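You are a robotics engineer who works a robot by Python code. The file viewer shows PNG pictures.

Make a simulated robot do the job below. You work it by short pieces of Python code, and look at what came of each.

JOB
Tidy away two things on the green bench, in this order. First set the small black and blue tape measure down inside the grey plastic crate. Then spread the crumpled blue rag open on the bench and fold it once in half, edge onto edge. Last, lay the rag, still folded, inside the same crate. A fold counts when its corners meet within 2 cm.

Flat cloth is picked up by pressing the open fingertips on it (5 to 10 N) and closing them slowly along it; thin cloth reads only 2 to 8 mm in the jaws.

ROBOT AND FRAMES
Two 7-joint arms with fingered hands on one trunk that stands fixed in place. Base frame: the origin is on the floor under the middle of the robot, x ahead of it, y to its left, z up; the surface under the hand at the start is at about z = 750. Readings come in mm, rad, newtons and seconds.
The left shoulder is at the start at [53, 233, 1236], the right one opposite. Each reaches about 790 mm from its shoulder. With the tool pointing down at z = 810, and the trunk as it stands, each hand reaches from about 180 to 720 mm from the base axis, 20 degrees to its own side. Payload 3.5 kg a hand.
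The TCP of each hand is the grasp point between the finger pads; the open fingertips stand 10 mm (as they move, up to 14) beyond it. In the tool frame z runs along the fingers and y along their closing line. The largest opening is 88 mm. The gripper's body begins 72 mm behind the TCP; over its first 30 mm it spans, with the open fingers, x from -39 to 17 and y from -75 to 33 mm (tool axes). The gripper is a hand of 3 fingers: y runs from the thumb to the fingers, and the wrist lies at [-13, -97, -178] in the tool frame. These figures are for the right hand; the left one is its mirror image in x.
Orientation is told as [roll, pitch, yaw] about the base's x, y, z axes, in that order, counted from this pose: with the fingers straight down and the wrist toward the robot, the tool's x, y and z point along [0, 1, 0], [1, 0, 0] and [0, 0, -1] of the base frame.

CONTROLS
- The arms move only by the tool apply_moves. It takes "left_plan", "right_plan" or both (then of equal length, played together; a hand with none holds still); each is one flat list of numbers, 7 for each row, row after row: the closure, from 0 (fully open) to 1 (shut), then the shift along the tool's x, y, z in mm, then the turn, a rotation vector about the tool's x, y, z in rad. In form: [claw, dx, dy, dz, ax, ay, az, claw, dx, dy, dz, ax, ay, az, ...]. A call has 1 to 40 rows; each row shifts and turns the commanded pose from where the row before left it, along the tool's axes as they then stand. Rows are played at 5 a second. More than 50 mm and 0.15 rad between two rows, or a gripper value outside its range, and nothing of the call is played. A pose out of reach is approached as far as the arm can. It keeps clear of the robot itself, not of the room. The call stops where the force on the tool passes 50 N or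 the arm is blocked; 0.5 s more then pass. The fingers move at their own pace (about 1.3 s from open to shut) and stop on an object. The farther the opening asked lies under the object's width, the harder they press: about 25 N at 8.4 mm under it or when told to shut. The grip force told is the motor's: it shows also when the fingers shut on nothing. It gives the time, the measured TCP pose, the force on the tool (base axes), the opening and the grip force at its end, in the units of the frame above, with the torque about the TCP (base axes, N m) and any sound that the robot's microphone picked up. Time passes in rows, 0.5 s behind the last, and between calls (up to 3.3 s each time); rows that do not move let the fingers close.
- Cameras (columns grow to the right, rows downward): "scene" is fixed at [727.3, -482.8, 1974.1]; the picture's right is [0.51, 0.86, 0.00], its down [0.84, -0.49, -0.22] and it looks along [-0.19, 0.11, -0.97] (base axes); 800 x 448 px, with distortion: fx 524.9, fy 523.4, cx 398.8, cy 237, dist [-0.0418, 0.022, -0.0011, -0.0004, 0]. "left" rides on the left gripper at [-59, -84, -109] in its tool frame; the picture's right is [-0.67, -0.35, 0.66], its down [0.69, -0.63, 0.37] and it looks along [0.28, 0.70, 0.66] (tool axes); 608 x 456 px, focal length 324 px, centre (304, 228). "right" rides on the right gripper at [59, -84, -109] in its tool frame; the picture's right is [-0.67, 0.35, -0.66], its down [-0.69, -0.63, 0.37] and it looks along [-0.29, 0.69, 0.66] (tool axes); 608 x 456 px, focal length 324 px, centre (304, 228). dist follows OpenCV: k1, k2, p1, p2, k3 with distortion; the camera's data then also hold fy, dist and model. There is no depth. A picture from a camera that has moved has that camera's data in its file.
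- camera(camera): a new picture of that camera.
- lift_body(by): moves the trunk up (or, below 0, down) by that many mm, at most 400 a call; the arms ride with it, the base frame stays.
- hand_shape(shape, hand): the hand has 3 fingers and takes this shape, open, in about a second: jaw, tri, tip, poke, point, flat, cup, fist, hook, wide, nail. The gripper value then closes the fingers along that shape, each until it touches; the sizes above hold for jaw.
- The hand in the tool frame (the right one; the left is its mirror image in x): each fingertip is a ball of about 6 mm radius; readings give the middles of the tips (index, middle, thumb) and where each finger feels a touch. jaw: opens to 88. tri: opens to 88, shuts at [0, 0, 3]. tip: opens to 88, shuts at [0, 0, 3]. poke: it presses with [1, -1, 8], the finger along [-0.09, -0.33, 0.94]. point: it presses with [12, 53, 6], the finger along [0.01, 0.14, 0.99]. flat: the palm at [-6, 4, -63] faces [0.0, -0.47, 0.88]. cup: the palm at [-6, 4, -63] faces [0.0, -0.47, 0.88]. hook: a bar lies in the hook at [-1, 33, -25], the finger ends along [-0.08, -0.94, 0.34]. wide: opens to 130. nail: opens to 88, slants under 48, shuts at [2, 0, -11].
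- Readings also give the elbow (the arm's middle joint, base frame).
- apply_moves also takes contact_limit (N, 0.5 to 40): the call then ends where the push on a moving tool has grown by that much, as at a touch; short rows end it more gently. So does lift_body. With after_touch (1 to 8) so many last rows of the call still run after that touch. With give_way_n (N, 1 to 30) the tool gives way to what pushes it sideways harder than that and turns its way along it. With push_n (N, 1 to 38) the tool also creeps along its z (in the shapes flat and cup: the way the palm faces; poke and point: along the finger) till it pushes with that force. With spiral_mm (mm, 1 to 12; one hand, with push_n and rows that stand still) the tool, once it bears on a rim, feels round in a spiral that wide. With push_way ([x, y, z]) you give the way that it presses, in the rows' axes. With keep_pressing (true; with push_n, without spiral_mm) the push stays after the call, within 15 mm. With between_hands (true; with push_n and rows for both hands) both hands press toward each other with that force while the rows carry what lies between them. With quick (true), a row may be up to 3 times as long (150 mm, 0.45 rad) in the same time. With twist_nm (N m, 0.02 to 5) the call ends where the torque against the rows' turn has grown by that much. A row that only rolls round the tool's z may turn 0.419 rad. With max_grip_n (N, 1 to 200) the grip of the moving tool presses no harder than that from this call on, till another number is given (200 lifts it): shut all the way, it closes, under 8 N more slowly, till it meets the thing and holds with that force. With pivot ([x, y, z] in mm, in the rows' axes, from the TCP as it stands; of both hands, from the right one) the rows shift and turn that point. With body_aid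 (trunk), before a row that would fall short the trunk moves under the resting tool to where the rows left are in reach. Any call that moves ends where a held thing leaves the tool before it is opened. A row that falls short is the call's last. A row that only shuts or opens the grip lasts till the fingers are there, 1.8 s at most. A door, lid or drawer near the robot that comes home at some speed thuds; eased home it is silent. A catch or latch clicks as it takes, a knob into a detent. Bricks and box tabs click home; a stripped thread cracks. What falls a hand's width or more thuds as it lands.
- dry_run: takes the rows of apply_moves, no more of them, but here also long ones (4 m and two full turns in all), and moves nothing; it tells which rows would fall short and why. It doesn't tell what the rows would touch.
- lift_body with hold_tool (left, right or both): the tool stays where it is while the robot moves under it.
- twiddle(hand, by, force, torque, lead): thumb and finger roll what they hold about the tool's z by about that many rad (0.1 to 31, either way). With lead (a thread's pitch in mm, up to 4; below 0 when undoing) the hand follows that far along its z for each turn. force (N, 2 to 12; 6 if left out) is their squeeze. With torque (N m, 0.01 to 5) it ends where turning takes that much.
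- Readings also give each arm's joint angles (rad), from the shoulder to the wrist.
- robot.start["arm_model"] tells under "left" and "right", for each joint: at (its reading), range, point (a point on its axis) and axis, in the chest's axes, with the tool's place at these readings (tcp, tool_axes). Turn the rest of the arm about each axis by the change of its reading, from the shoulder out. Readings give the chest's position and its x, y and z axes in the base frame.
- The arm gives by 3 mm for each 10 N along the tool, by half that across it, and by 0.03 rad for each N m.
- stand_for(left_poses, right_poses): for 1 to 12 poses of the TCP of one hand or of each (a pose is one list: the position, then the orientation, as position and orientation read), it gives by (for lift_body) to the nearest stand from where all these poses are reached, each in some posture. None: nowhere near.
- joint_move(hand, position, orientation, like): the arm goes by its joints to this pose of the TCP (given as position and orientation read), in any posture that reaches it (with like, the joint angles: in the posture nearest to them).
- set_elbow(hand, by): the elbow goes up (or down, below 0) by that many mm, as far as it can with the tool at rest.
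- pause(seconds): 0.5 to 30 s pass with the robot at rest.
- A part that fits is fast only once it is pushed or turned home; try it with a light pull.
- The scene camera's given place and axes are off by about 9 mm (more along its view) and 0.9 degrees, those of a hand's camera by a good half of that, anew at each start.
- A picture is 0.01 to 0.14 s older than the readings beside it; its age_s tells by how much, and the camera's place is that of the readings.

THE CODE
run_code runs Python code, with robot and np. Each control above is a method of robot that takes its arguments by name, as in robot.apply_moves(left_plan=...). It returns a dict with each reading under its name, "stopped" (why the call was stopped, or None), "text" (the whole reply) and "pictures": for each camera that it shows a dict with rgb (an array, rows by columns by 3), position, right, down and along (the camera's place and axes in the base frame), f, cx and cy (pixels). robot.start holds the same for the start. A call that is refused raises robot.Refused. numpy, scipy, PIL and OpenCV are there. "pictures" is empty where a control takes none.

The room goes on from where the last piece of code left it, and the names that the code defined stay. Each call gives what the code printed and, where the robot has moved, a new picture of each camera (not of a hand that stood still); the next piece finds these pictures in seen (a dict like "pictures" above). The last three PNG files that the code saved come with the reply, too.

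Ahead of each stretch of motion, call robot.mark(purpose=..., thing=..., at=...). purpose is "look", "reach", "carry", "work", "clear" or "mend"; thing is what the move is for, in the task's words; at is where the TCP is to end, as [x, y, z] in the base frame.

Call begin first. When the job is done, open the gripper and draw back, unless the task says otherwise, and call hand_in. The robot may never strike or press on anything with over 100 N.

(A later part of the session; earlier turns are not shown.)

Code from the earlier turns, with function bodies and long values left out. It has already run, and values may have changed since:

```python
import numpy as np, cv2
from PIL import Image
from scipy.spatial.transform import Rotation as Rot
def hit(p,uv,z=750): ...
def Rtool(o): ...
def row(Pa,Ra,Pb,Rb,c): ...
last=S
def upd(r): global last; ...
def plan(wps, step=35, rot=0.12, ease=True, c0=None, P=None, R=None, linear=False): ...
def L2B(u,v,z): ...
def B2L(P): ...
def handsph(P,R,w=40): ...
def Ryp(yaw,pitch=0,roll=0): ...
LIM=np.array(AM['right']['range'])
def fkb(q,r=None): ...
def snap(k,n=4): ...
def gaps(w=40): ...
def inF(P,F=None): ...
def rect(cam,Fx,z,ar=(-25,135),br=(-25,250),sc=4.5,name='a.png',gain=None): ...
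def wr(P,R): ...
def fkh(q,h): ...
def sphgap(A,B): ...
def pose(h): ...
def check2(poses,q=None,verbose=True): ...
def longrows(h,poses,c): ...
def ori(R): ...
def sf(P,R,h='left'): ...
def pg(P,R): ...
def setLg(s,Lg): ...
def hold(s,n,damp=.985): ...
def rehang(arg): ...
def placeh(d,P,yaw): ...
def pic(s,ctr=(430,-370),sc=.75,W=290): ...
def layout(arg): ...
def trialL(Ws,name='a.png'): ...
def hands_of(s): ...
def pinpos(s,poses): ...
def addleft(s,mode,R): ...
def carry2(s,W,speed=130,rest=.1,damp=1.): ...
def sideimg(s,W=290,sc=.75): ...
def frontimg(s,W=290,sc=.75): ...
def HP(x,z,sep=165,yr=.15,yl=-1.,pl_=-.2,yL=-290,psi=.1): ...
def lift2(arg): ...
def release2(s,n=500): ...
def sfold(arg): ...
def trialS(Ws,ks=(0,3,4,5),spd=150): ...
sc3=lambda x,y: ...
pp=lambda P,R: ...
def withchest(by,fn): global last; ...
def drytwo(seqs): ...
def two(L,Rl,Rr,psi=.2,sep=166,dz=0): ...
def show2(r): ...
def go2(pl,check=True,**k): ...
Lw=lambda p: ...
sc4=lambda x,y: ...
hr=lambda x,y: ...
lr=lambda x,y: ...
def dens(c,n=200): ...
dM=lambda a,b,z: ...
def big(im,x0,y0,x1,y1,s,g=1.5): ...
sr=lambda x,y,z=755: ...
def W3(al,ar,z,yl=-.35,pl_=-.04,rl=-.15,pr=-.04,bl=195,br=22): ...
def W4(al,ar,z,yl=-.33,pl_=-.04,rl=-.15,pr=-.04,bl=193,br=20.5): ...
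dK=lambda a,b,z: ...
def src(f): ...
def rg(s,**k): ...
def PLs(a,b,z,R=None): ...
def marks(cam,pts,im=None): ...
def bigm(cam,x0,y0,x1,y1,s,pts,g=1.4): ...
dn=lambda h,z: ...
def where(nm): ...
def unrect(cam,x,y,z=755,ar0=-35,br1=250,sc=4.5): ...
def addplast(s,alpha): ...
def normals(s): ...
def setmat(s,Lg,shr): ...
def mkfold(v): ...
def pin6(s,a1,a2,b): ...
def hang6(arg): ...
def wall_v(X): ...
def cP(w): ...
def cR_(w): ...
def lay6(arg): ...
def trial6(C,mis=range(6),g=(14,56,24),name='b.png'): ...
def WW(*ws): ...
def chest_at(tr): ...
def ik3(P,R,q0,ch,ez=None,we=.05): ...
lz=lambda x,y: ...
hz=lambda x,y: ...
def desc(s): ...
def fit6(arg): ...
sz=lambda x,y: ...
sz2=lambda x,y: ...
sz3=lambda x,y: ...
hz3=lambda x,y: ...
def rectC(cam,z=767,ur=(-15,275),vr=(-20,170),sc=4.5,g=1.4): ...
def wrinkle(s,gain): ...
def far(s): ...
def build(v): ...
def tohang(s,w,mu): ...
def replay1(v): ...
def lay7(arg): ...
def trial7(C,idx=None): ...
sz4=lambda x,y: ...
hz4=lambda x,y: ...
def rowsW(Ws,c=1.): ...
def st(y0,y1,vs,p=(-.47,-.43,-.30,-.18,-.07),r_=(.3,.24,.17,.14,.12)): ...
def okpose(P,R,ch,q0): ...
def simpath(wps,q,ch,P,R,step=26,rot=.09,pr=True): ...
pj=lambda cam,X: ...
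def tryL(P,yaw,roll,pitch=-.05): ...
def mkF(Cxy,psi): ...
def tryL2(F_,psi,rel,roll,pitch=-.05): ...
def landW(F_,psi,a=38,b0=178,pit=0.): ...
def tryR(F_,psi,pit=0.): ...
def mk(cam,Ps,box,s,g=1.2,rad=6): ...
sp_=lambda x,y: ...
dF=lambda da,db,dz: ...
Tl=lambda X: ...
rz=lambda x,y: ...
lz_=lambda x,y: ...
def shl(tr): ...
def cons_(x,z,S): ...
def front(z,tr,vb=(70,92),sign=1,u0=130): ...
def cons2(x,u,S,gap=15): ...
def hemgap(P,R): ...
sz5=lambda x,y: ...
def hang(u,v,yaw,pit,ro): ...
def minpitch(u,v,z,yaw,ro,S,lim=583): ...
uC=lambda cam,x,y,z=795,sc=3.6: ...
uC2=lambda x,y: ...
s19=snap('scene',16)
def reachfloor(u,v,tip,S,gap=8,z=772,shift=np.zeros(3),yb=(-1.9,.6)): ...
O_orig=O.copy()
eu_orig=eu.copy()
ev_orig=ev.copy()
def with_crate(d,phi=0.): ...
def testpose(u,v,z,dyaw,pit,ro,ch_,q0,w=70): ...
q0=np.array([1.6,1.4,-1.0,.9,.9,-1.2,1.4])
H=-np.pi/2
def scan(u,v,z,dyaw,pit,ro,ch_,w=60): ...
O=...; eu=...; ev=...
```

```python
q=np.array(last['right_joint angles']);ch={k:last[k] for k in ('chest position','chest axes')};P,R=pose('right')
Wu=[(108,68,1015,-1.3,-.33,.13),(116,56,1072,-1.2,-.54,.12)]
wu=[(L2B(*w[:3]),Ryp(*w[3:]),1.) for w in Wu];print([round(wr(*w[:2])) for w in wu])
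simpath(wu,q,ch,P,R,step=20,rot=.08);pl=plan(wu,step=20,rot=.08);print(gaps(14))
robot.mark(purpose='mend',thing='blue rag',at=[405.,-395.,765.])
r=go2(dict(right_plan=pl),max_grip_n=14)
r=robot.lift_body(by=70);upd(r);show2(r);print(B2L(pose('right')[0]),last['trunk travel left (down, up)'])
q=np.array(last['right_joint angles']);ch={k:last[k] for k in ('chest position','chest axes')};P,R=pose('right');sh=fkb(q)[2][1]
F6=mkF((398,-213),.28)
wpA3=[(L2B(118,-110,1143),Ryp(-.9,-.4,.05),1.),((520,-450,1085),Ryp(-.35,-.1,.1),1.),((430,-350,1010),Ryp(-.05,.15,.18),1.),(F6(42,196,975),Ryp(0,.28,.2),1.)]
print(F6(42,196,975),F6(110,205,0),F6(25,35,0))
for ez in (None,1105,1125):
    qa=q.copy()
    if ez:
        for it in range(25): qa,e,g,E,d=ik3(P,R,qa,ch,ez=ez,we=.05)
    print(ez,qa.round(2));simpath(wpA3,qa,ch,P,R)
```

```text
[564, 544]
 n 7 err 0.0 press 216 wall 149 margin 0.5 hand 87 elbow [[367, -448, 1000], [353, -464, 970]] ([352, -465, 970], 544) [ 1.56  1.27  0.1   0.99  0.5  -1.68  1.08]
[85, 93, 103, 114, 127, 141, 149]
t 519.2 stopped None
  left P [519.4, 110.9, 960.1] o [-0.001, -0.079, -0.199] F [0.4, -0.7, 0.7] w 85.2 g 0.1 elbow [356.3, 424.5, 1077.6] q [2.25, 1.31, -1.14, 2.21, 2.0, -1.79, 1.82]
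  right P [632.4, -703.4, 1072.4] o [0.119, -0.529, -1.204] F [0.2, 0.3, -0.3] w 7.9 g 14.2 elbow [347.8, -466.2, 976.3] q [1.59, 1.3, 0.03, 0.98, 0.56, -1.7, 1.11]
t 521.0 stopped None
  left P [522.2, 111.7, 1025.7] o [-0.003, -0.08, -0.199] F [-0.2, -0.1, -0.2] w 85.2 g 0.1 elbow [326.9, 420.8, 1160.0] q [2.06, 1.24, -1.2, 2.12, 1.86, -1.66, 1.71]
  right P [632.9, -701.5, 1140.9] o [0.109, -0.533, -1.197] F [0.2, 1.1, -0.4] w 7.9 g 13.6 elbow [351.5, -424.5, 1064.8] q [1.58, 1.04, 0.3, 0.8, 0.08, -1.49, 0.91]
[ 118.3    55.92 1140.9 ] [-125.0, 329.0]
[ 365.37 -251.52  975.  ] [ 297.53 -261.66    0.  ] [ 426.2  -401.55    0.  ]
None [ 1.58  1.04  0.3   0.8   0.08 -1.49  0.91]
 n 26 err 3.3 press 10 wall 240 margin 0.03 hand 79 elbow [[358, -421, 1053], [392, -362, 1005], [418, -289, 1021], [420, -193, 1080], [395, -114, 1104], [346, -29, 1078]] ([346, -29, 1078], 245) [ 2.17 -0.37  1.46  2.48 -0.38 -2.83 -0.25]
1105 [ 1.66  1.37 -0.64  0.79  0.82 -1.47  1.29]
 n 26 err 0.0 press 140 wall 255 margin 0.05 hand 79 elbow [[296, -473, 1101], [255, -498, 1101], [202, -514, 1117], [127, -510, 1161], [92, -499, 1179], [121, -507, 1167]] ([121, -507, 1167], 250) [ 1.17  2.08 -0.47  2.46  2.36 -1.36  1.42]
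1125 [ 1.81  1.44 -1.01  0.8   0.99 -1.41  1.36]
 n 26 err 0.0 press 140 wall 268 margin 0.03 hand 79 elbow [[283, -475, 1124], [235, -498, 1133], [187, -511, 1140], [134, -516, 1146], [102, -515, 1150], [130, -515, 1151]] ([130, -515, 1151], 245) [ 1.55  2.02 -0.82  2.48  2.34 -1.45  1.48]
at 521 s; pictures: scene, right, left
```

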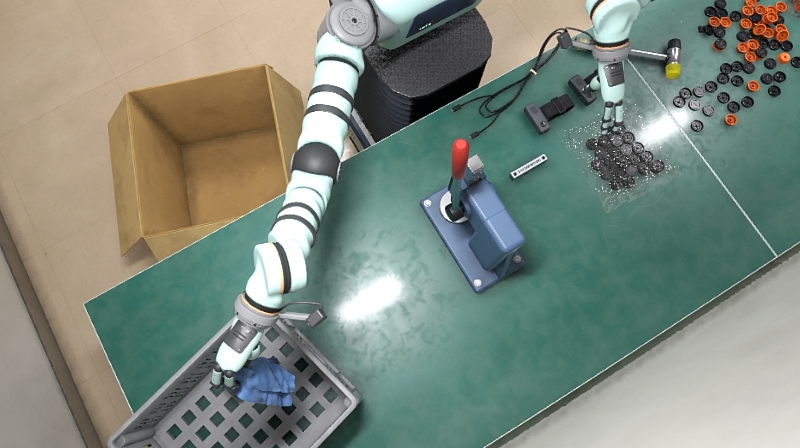

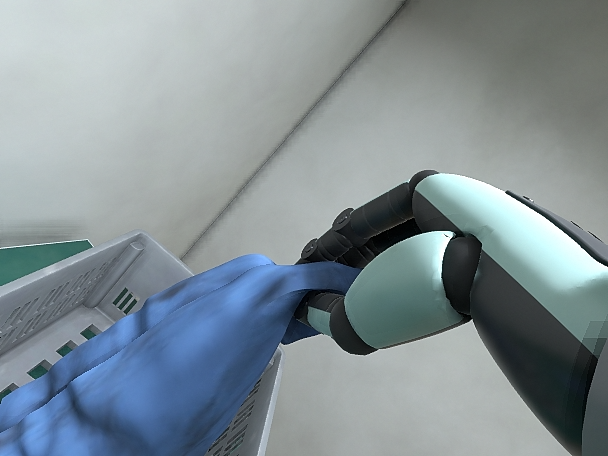

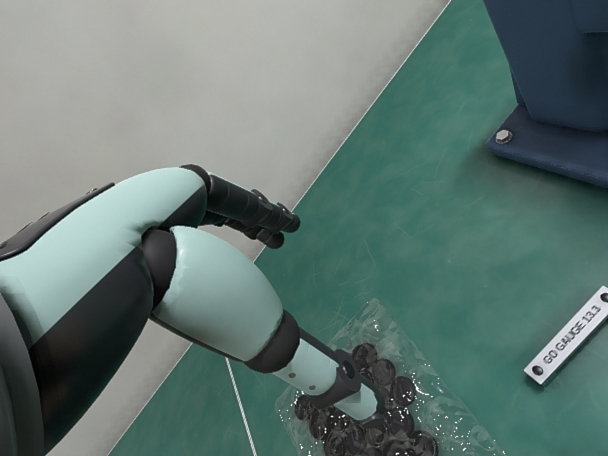

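```python
Pt,Rt=L2B(118,-125,1150),Ryp(-.85,-.38,.05)
qa=np.array([1.75,1.55,-1.0,1.2,1.3,-1.3,1.1])
for it in range(25): qa,e,g,E,d=ik3(Pt,Rt,qa,ch,ez=1125,we=.05)
print(qa.round(2),E,e)
for t in np.linspace(0,1,9):
    qq=q+(qa-q)*t;p,r_,pts=fkb(qq,ch);print(B2L(p).round(),pts[3].round(),round(Rot.from_matrix(R.T@r_).magnitude(),2))
wpA4=[((520,-450,1090),Ryp(-.35,-.1,.1),1.),((430,-350,1010),Ryp(-.05,.17,.2),1.),(F6(40,190,975),Ryp(0,.3,.24),1.)]
qb=simpath(wpA4,qa,ch,Pt,Rt)
wpB4=[(F6(39,185,935),Ryp(0,.3,.24),1.),(F6(38,172,912),Ryp(.02,.28,.23),1.),(F6(37,150,885),Ryp(.06,.23,.2),1.),(F6(35,120,852),Ryp(.12,.16,.16),1.),(F6(32,86,820),Ryp(.18,.08,.1),1.),(F6(28,55,792),Ryp(.22,.02,.04),1.)]
simpath(wpB4,qb,ch,wpA4[-1][0],wpA4[-1][1],step=15)
```

```text
[ 1.64  1.64 -0.73  1.55  1.52 -1.95  1.63] [235, -500, 1125] 4.3306202260736995e-12
[ 117.   54. 1145.] [ 355. -424. 1065.] 0.01
[ 114.   39. 1191.] [ 343. -436. 1075.] 0.11
[ 115.   18. 1226.] [ 331. -447. 1084.] 0.19
[ 120.   -8. 1248.] [ 317. -458. 1093.] 0.24
[ 126.  -36. 1255.] [ 302. -468. 1101.] 0.28
[ 132.  -62. 1248.] [ 287. -477. 1108.] 0.29
[ 134.  -86. 1226.] [ 271. -486. 1115.] 0.3
[ 130. -107. 1193.] [ 253. -493. 1120.] 0.32
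[ 118. -125. 1150.] [ 235. -500. 1125.] 0.36
 n 19 err 0.0 press 139 wall 310 margin 0.07 hand 81 elbow [[229, -503, 1126], [165, -515, 1140], [114, -512, 1157], [101, -510, 1161]] ([122, -513, 1155], 255) [ 1.45  2.05 -0.77  2.45  2.37 -1.39  1.4 ]
 n 17 err 0.0 press 140 wall 235 margin 0.03 hand 80 elbow [[122, -513, 1155], [114, -499, 1182], [116, -502, 1177], [127, -511, 1157]] ([129, -512, 1154], 293) [ 0.82  2.09 -1.1   2.3   1.16 -0.35  0.91]
at 521 s; pictures: none, as the robot has not moved
```

```python
for v_,yaw,pit,ez in ((20,-1.15,-.5,1100),(-10,-1.1,-.47,1105),(-40,-1.1,-.47,1110),(-40,-1.2,-.45,1105)):
    Pt,Rt=L2B(118,v_,1146),Ryp(yaw,pit,.1);qa=np.array([1.65,1.45,-.7,1.0,.9,-1.5,1.3])
    for it in range(25): qa,e,g,E,d=ik3(Pt,Rt,qa,ch,ez=ez,we=.05)
    X=np.array([B2L(fkb(q+(qa-q)*t,ch)[0]) for t in np.linspace(0,1,11)])
    print(v_,ez,qa.round(2),'z',X[:,2].min().round(),X[:,2].max().round(),'u',X[:,0].min().round(),X[:,0].max().round())
    simpath([(L2B(118,-125,1145),Ryp(-.85,-.38,.05),1.)]+wpA4,qa,ch,Pt,Rt)
```

```text
20 1100 [ 1.59  1.43 -0.58  1.    0.95 -1.65  1.37] z 1145.0 1186.0 u 117.0 126.0
 n 24 err 0.0 press 139 wall 262 margin 0.08 hand 81 elbow [[282, -482, 1098], [247, -500, 1104], [179, -517, 1127], [110, -505, 1172], [94, -499, 1181]] ([114, -505, 1172], 259) [ 1.16  2.11 -0.51  2.43  2.39 -1.31  1.34]
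-10 1105 [ 1.58  1.5  -0.63  1.15  1.11 -1.73  1.46] z 1145.0 1203.0 u 116.0 126.0
 n 23 err 0.0 press 139 wall 273 margin 0.07 hand 81 elbow [[266, -491, 1105], [231, -504, 1116], [157, -515, 1142], [105, -507, 1168], [102, -505, 1170]] ([118, -509, 1163], 257) [ 1.29  2.08 -0.62  2.44  2.38 -1.35  1.37]
-40 1110 [ 1.59  1.55 -0.7   1.29  1.2  -1.84  1.61] z 1145.0 1220.0 u 115.0 127.0
 n 22 err 0.0 press 139 wall 283 margin 0.07 hand 81 elbow [[256, -495, 1111], [215, -508, 1124], [144, -515, 1148], [101, -508, 1165], [114, -510, 1162]] ([120, -511, 1159], 256) [ 1.37  2.06 -0.69  2.44  2.38 -1.37  1.39]
-40 1105 [ 1.6   1.47 -0.65  1.23  1.16 -1.98  1.68] z 1145.0 1204.0 u 116.0 127.0
 n 22 err 0.0 press 139 wall 276 margin 0.08 hand 81 elbow [[274, -486, 1105], [225, -507, 1116], [146, -514, 1148], [99, -505, 1171], [111, -507, 1168]] ([118, -508, 1164], 257) [ 1.27  2.08 -0.6   2.44  2.38 -1.34  1.37]
at 521 s; pictures: none, as the robot has not moved
```

```python
Pt,Rt=L2B(118,5,1146),Ryp(-1.15,-.48,.1);qa=np.array([1.65,1.45,-.7,1.0,.9,-1.5,1.3])
for it in range(25): qa,e,g,E,d=ik3(Pt,Rt,qa,ch,ez=1108,we=.05)
print(qa.round(2),np.abs(Rtool([.1,-.48,-1.15])-Rt).max())
r=robot.joint_move(hand='right',position=[float(x) for x in Pt],orientation=[.1,-.48,-1.15],like=[float(x) for x in qa]);upd(r);show2(r)
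q=np.array(last['right_joint angles']);ch={k:last[k] for k in ('chest position','chest axes')};P,R=pose('right')
wp=[(L2B(118,-125,1145),Ryp(-.85,-.38,.05),1.)]+wpA4
qb=simpath(wp,q,ch,P,R);Eb=fkb(qb,ch)[2][3]
if q[2]<-.5 and Eb[1]<-480 and Eb[2]>1100:
    pl=plan(wp,step=26,rot=.09)
    r=go2(dict(right_plan=pl),max_grip_n=14);robot.pause(seconds=.6)
    r22=snap('right',4);s22=snap('scene',12)
    Image.fromarray(np.hstack([rect(s22,F6,800,ar=(-40,140),br=(130,290),sc=4.4,name=None),cv2.resize(big(r22['rgb'],60,176,340,456,3,1.4),(792,792))])).save('a.png')
```

```text
[ 1.63  1.47 -0.69  1.07  1.05 -1.7   1.46] 1.6653345369377348e-16
t 525.9 stopped None
  left P [519.8, 111.9, 1028.1] o [-0.001, -0.083, -0.2] F [-0.5, 0.0, -0.3] w 85.2 g 0.1 elbow [327.8, 419.7, 1158.0] q [2.07, 1.25, -1.2, 2.12, 1.87, -1.66, 1.71]
  right P [619.9, -652.6, 1146.2] o [0.095, -0.483, -1.149] F [0.1, -0.3, -0.9] w 7.9 g 13.7 elbow [279.4, -481.0, 1106.8] q [1.62, 1.47, -0.65, 1.08, 1.04, -1.74, 1.46]
 n 24 err 0.0 press 139 wall 268 margin 0.08 hand 81 elbow [[278, -485, 1103], [240, -503, 1112], [172, -517, 1133], [112, -509, 1162], [98, -505, 1170]] ([119, -510, 1161], 257) [ 1.29  2.08 -0.61  2.44  2.39 -1.36  1.38]
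t 534.4 stopped None
  left P [519.5, 111.9, 1028.0] o [-0.001, -0.083, -0.2] F [-0.5, -0.7, 0.3] w 85.2 g 0.0 elbow [327.3, 419.2, 1164.1] q [2.06, 1.24, -1.21, 2.12, 1.86, -1.66, 1.71]
  right P [367.9, -254.9, 975.5] o [0.246, 0.293, 0.003] F [-0.1, 0.8, 0.5] w 7.9 g 14.3 elbow [110.3, -504.0, 1176.1] q [1.15, 2.11, -0.48, 2.44, 2.4, -1.3, 1.35]
at 537 s; pictures: scene, right, a.png
```

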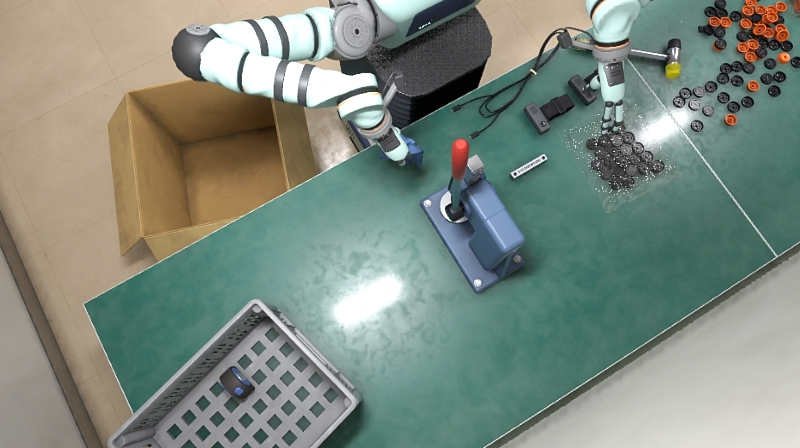

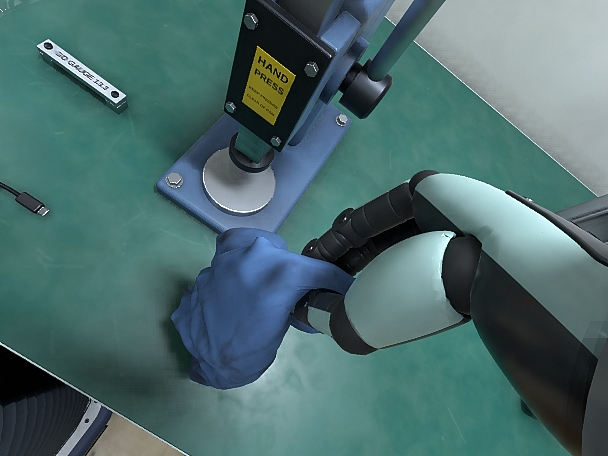

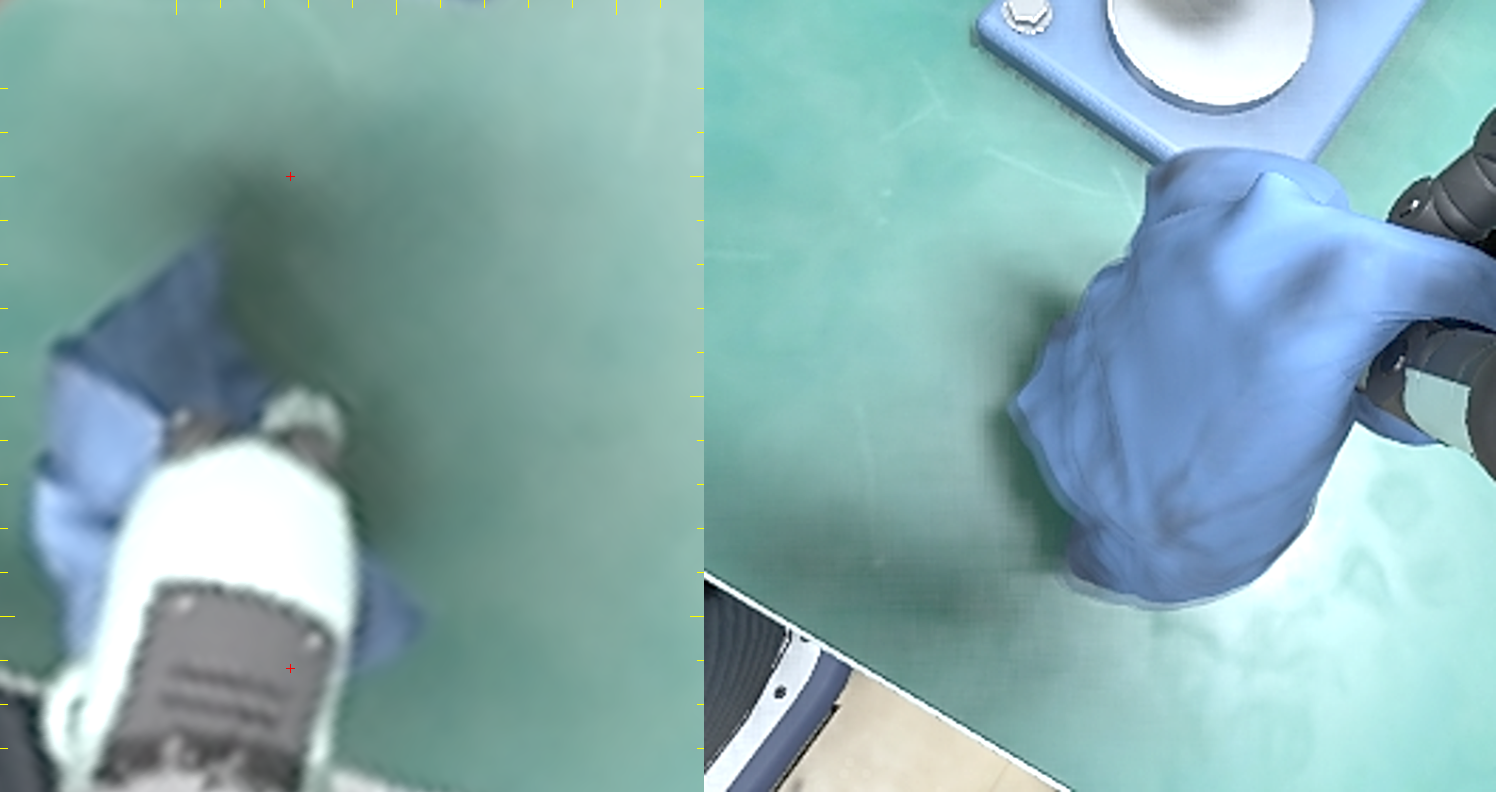

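```python
r22=snap('right',5);s22=snap('scene',16)
Image.fromarray(np.hstack([rect(s22,F6,800,ar=(-20,140),br=(150,300),sc=5,name=None),cv2.resize(big(r22['rgb'],140,210,340,410,4,1.5),(800,800))])).save('a.png')
print(inF(r22['position'],F6),inF(last['right_position'],F6),last['time'])
```

```text
[  75.2  235.2 1117.8] [ 40.5 192.1 975.5] 534.4
at 537 s; pictures: a.png
```

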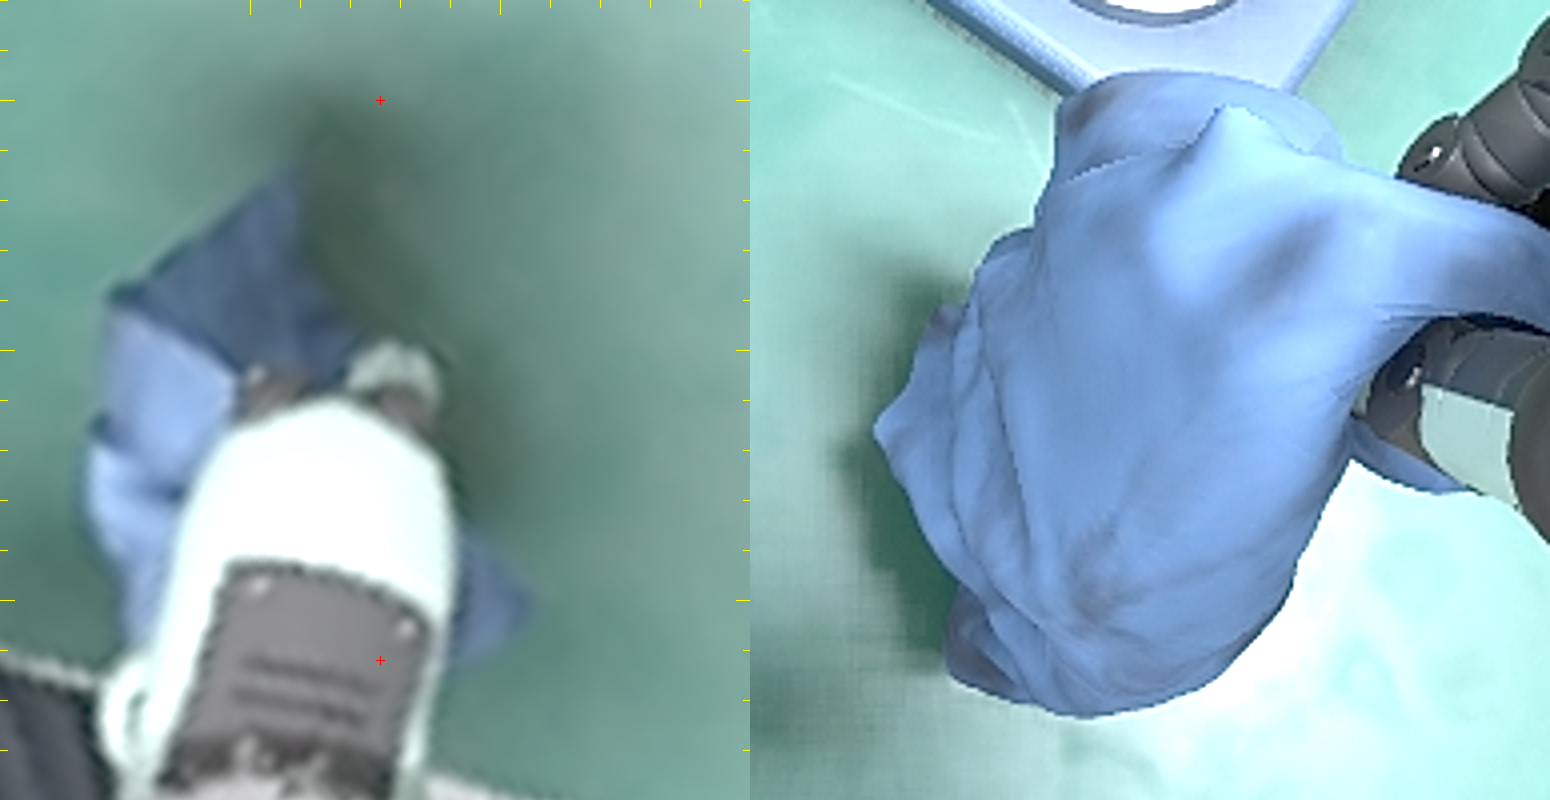

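```python
Dh=inF(hit(r22,(188,286),805),F6);Ch=inF(hit(r22,(189,378),805),F6);tw=np.arctan2(Dh[1]-Ch[1],Ch[0]-Dh[0]);print(Dh,Ch,tw)
if abs(tw)<.45:
    pl=plan(wpB4,step=15,rot=.08);t=robot.dry_run(right_plan=pl)['text'];print(t[:200])
    r=go2(dict(right_plan=pl),max_grip_n=14)
    r23=snap('right',4);s23=snap('scene',12)
    i1=rect(s23,F6,754,ar=(-35,145),br=(-15,265),sc=4.2,name=None);i2=rect(r23,F6,754,ar=(-35,145),br=(-15,265),sc=4.2,name=None)
    Image.fromarray(np.vstack([i1,i2])).save('a.png')
```

```text
[ 25.5 244.  805. ] [ 97.1 215.5 805. ] 0.3788196317240736
every row is in reach
right fingertips at the last pose, as now bent (base frame): [[423.0, -377.0, 790.0], [426.0, -391.0, 790.0], [414.0, -385.0, 792.0]]
t 541.2 stopped None
  left P [519.3, 111.7, 1028.2] o [-0.001, -0.085, -0.2] F [-0.5, -1.4, -0.3] w 85.2 g 0.0 elbow [327.3, 419.2, 1164.1] q [2.06, 1.24, -1.21, 2.12, 1.86, -1.66, 1.71]
  right P [416.1, -383.7, 792.6] o [0.038, 0.03, 0.22] F [0.1, -1.1, 0.3] w 7.9 g 14.0 elbow [121.8, -515.1, 1158.4] q [0.85, 2.09, -1.12, 2.31, 1.19, -0.38, 0.89]
at 541 s; pictures: scene, right, a.png
```

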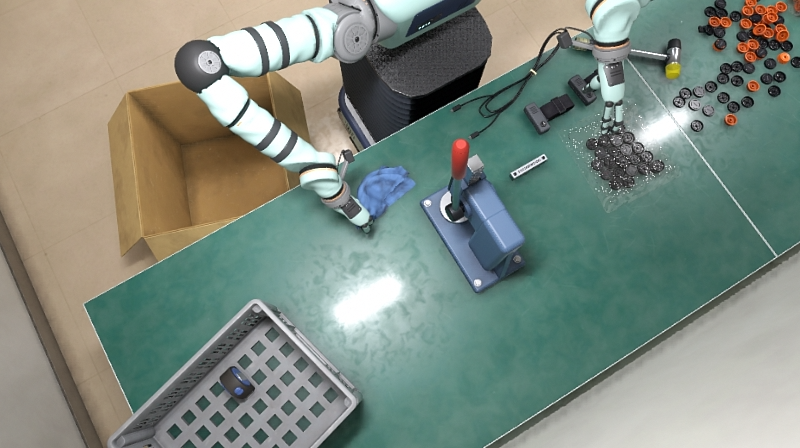

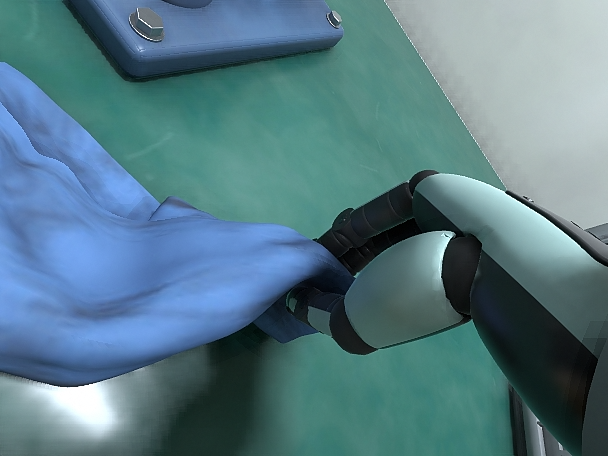

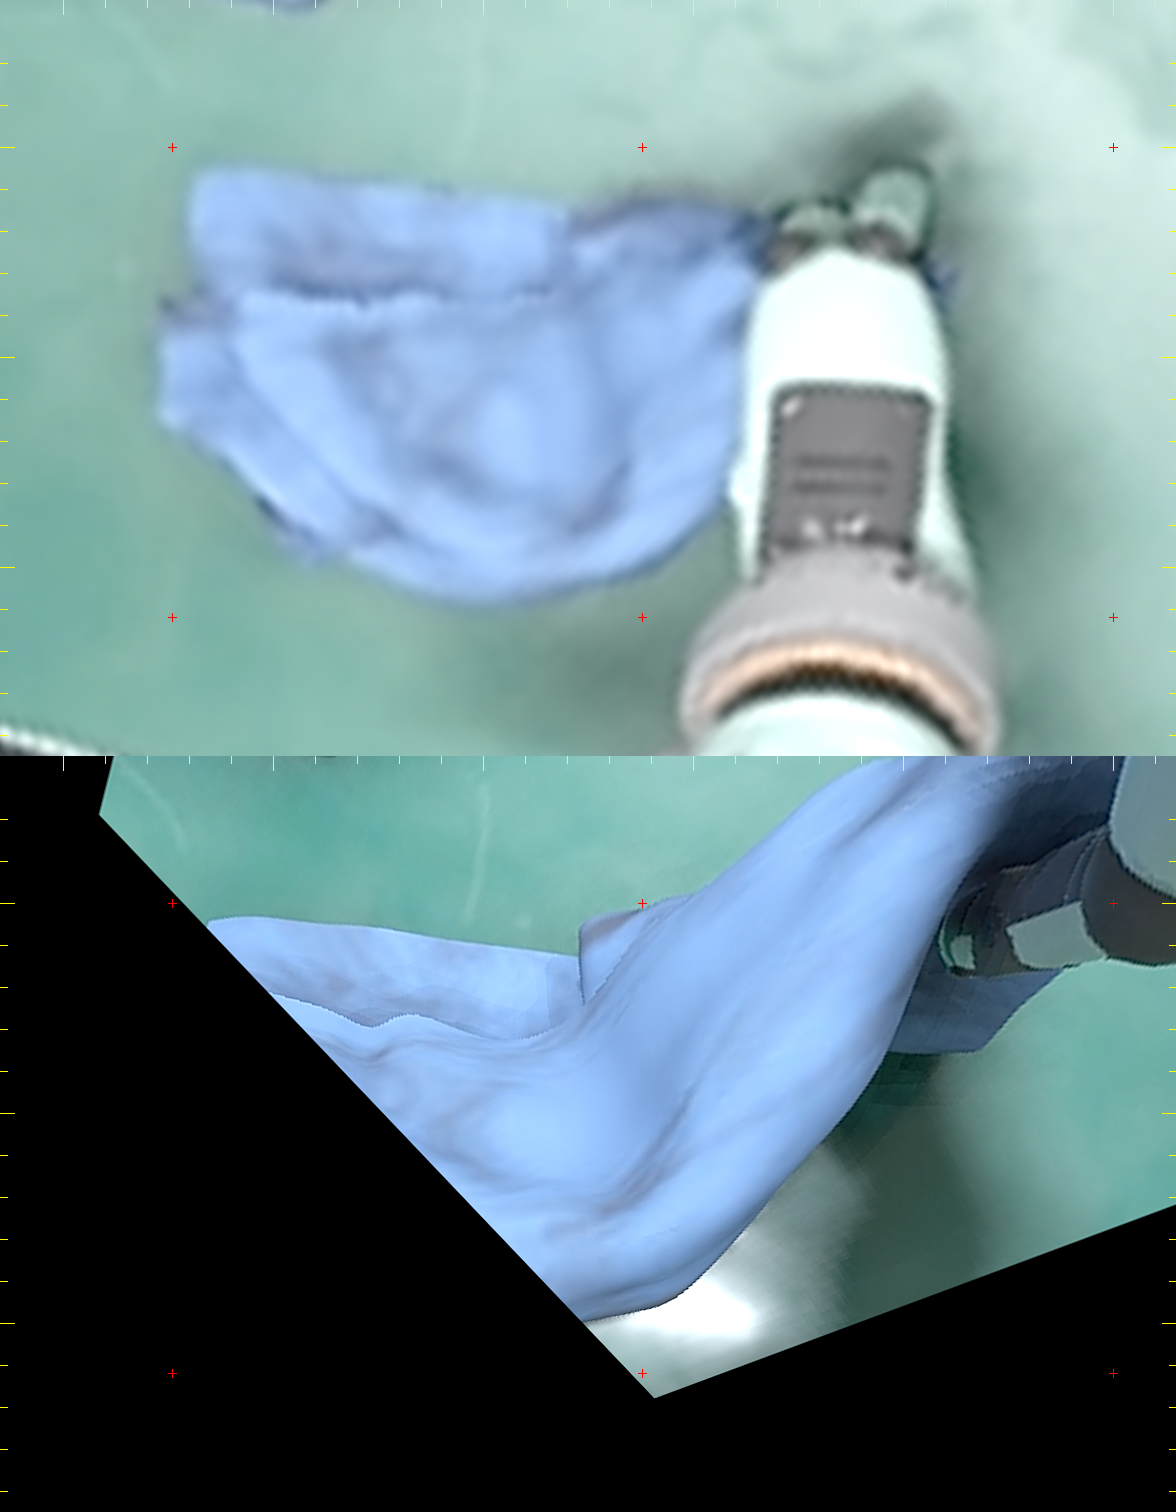

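```python
wp=[(F6(22,46,776),Ryp(.24,.01,0),1.),(F6(18,41,765),Ryp(.24,0,0),1.)]
robot.mark(purpose='mend',thing='blue rag',at=[float(x) for x in wp[-1][0]])
pl=plan(wp,step=8,rot=.05)
rowsR=[];b_=(wp[-1][0],wp[-1][1]);PR,RR=b_
for dz,w in ((0.5,16),(1.5,30),(3,44),(7,54),(18,60),(36,62)):
    nr=(PR+[0,0,dz],RR);rowsR+=row(*b_,*nr,1-w/130);b_=nr
r=go2(dict(right_plan=pl+[float(x) for x in rowsR]),max_grip_n=14)
q=np.array(last['right_joint angles']);ch={k:last[k] for k in ('chest position','chest axes')};P,R=pose('right')
yawC=float(np.arctan2(ev[1],ev[0]));print(yawC)
wpG=[(P+[5,-15,70],Ryp(.1,0,0),1-62/130),((470,-500,950),Ryp(-.6,-.05,0),1-62/130),(L2B(48,-35,975),Ryp(yawC,-.05,0),1-62/130)]
qb=simpath(wpG,q,ch,P,R);print(gaps(62))
```

```text
t 544.8 stopped None
  left P [519.7, 111.5, 1028.0] o [-0.001, -0.083, -0.2] F [0.7, 0.4, 0.0] w 85.2 g 0.1 elbow [327.3, 419.2, 1164.1] q [2.06, 1.24, -1.21, 2.12, 1.86, -1.66, 1.71]
  right P [431.4, -393.4, 801.3] o [0.001, -0.003, 0.239] F [0.1, -0.2, 0.7] w 62.6 g 0.1 elbow [123.1, -517.0, 1151.7] q [0.85, 2.08, -1.09, 2.26, 1.22, -0.37, 0.82]
-1.3020156219877699
 n 20 err 0.0 press 204 wall 205 margin 0.24 hand 39 elbow [[122, -510, 1162], [90, -485, 1205], [101, -482, 1210], [151, -517, 1140]] ([226, -515, 1067], 501) [ 1.08  1.58 -0.47  1.31  1.57 -2.02  1.88]
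[137, 150, 156, 162, 171, 174, 169, 159, 145, 130, 115, 101, 86, 71, 58, 47, 40, 40, 41, 43]
at 545 s; pictures: scene, right
```

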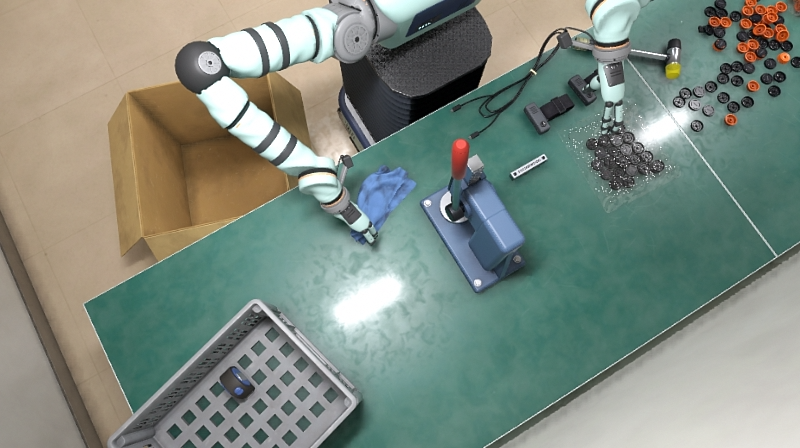

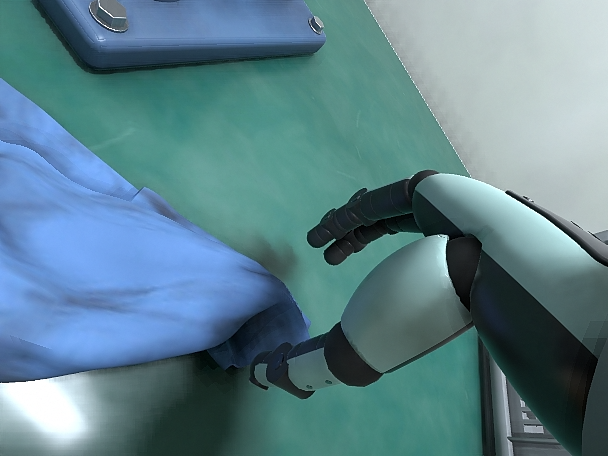

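```python
robot.mark(purpose='reach',thing='grey plastic crate',at=[float(x) for x in L2B(48,-23,908)])
pl=plan(wpG,step=30,rot=.11,c0=1-62/130)
r=go2(dict(right_plan=pl))
r24=snap('right',4);s24=snap('scene',12);crate0=s24
Image.fromarray(big(r24['rgb'],60,130,500,456,3,1.15)).save('a.png')
i1=rectC(r24,z=919,ur=(-40,150),vr=(-60,50),sc=5.5,g=1.1);i2=rectC(s19,z=919,ur=(-40,150),vr=(-60,50),sc=5.5,g=1.0)
Image.fromarray(np.vstack([i1,i2])).save('b.png')
rect(s24,F6,754,ar=(-35,145),br=(-15,265),sc=4.2,name='c.png');
```

```text
t 548.6 stopped None
  left P [519.4, 111.7, 1028.2] o [-0.001, -0.085, -0.2] F [-0.8, -0.9, 0.0] w 85.2 g 0.0 elbow [329.4, 419.1, 1161.4] q [2.06, 1.25, -1.21, 2.12, 1.86, -1.66, 1.71]
  right P [541.7, -632.8, 973.6] o [0.0, -0.042, -1.304] F [0.5, -0.8, -0.6] w 63.1 g 0.1 elbow [224.3, -517.3, 1061.0] q [1.05, 1.58, -0.41, 1.31, 1.58, -2.06, 1.89]
at 549 s; pictures: scene, right, a.png, b.png, c.png
```

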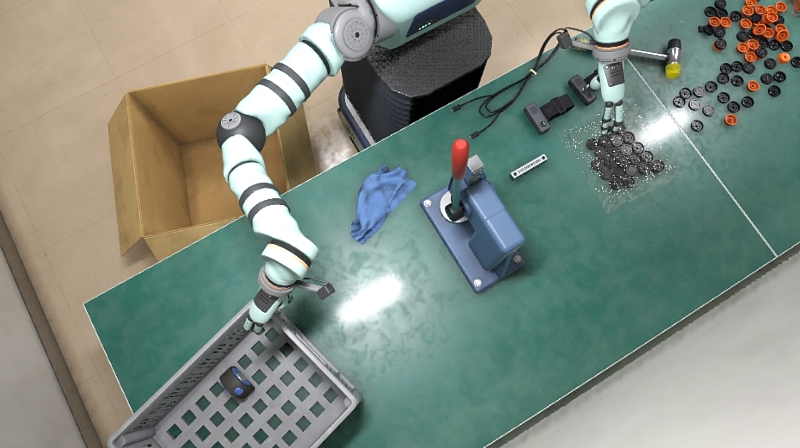

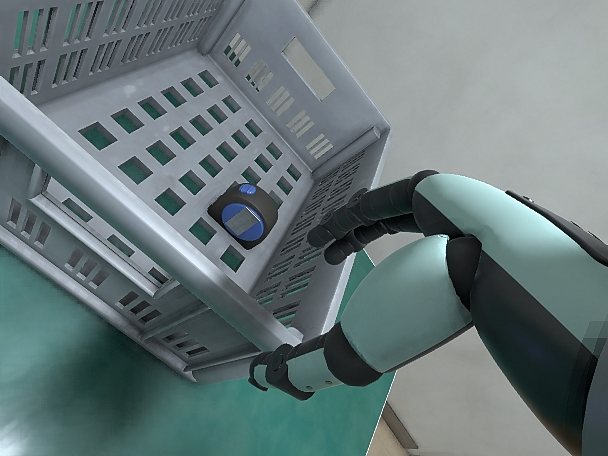

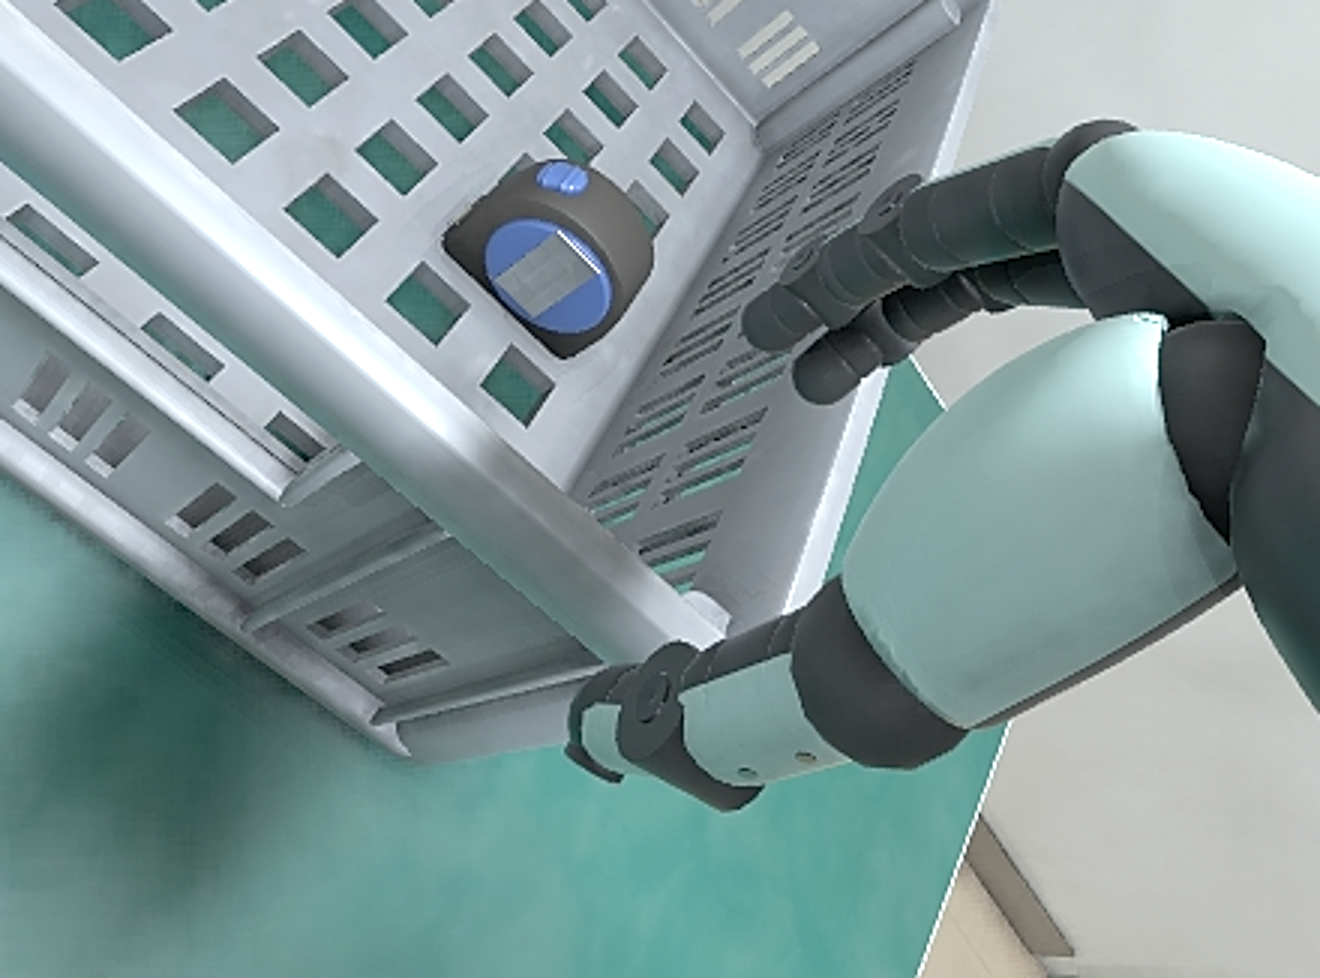

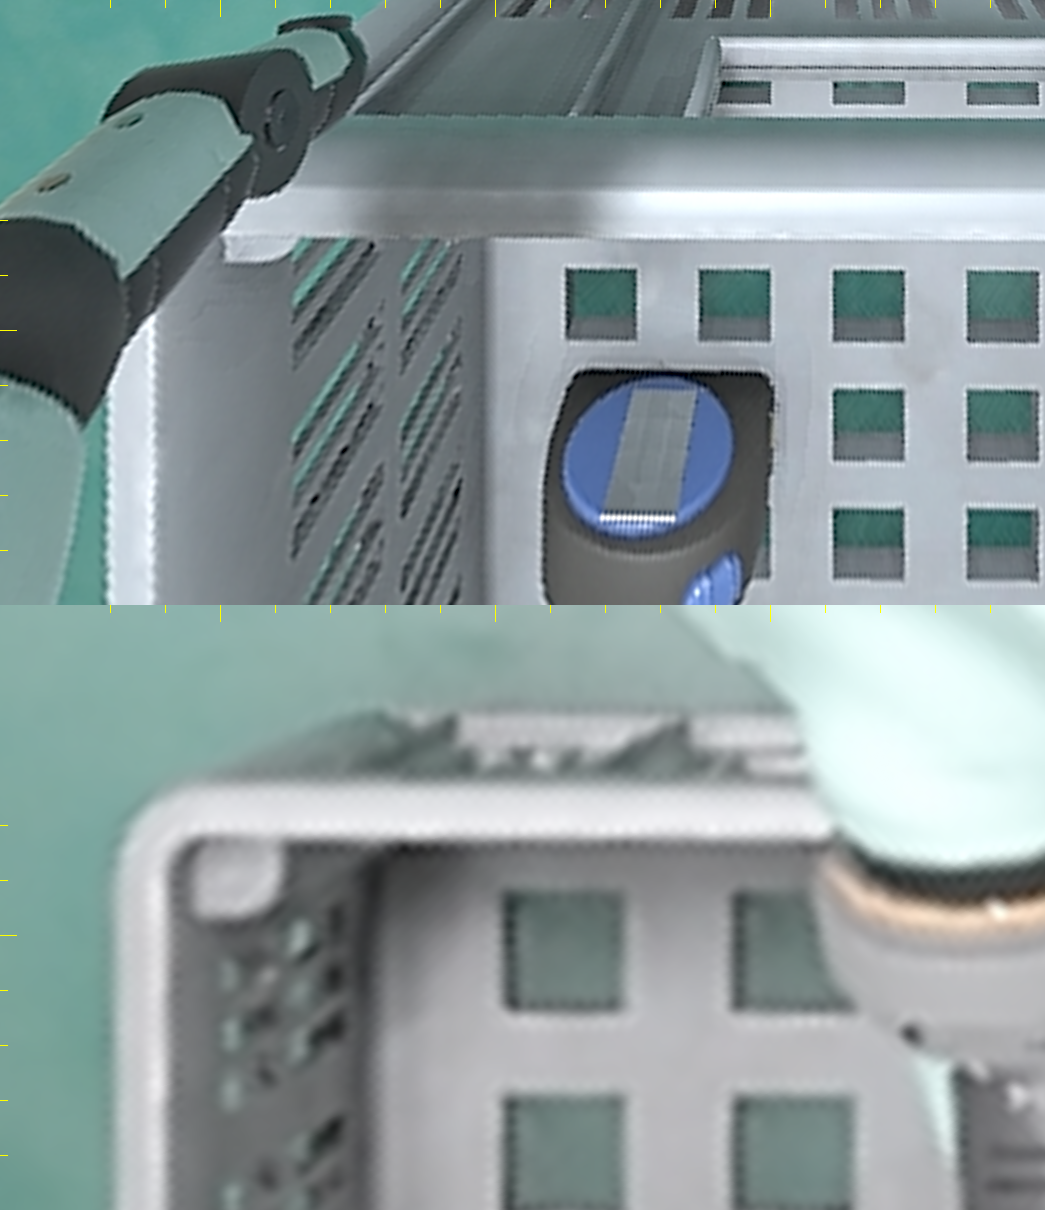

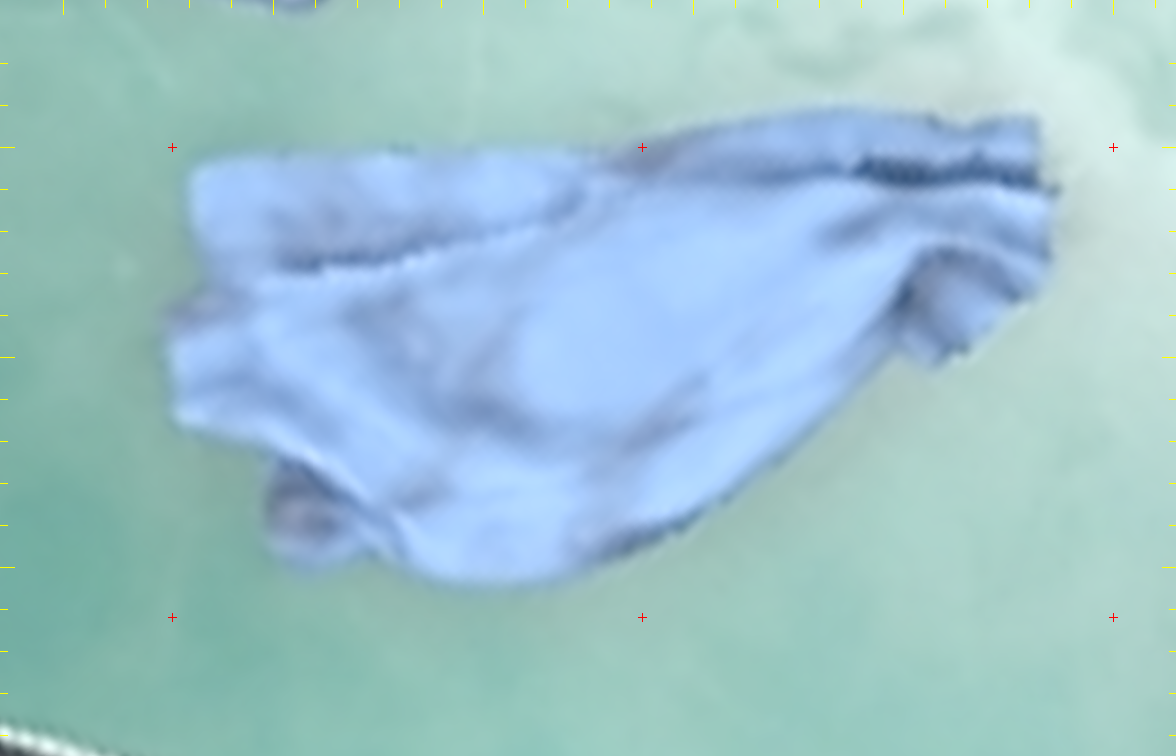

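```python
for f in (snap, show2, upd, rectC, rect, with_crate, plan, go2):
    try:
        print(src(f))
    except Exception as e:
        print(f, e)
```

```text
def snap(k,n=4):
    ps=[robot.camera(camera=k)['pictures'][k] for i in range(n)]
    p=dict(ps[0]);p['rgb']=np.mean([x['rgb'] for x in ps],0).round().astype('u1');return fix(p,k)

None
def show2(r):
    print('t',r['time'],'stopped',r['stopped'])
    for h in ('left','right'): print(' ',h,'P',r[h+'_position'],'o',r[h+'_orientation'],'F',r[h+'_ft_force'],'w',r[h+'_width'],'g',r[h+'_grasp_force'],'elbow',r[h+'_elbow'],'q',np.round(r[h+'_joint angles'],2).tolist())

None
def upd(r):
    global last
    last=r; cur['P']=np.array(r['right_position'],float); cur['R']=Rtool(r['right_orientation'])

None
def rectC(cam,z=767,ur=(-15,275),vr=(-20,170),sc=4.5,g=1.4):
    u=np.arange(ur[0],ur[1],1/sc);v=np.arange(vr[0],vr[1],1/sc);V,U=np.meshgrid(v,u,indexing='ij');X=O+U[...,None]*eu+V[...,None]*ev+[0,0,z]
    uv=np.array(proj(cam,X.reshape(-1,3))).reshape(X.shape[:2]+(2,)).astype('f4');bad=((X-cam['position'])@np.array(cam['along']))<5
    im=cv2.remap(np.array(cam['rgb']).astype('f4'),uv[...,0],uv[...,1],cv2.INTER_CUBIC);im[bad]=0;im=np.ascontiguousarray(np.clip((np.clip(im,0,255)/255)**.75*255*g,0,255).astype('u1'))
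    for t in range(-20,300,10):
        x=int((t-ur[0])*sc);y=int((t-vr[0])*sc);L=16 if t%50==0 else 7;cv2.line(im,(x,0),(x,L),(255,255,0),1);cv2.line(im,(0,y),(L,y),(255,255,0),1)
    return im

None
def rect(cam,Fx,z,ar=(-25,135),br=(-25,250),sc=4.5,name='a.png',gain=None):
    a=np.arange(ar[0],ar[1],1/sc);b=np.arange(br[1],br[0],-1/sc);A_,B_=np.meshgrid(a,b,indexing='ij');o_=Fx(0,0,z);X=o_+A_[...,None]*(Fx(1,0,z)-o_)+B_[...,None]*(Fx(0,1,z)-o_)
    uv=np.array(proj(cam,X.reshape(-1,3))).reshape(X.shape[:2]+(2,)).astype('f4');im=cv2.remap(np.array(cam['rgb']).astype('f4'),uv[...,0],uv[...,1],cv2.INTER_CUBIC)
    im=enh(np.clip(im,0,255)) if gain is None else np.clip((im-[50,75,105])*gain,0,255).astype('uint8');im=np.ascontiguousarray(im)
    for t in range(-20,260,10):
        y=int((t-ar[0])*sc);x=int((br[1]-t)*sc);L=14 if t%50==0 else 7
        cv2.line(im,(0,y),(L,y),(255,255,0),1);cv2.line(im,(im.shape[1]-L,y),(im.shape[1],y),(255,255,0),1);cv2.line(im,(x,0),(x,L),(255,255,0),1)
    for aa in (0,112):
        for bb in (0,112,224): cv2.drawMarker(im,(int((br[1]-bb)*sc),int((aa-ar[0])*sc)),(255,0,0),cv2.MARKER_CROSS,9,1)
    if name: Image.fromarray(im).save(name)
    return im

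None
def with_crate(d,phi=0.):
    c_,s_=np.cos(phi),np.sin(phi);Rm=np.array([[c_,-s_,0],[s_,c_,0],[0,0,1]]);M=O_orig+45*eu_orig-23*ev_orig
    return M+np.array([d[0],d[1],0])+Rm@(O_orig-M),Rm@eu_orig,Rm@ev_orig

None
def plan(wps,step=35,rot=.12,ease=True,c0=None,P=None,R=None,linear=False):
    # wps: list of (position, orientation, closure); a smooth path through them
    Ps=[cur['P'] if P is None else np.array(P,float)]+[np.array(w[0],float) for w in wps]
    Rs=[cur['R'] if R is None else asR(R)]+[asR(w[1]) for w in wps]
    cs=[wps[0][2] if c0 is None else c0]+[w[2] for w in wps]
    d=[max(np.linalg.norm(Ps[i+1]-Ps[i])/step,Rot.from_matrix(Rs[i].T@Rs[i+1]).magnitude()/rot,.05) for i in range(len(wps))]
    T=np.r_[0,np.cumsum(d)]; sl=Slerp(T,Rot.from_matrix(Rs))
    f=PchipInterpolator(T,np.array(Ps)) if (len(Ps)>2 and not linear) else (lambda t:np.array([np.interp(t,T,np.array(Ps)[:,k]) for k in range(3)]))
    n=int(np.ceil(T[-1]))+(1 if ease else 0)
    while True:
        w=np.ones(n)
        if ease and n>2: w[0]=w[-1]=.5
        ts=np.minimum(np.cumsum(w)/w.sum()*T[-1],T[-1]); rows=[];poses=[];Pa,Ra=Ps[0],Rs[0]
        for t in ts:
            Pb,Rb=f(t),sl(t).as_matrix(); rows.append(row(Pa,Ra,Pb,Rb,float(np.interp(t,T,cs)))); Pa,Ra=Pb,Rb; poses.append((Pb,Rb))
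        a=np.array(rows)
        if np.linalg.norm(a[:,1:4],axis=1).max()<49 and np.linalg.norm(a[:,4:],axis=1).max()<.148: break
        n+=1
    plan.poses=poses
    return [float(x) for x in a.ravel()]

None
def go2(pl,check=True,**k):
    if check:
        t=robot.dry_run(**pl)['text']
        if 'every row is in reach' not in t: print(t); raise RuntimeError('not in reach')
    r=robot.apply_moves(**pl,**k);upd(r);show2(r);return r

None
at 549 s; pictures: none, as the robot has not moved
```

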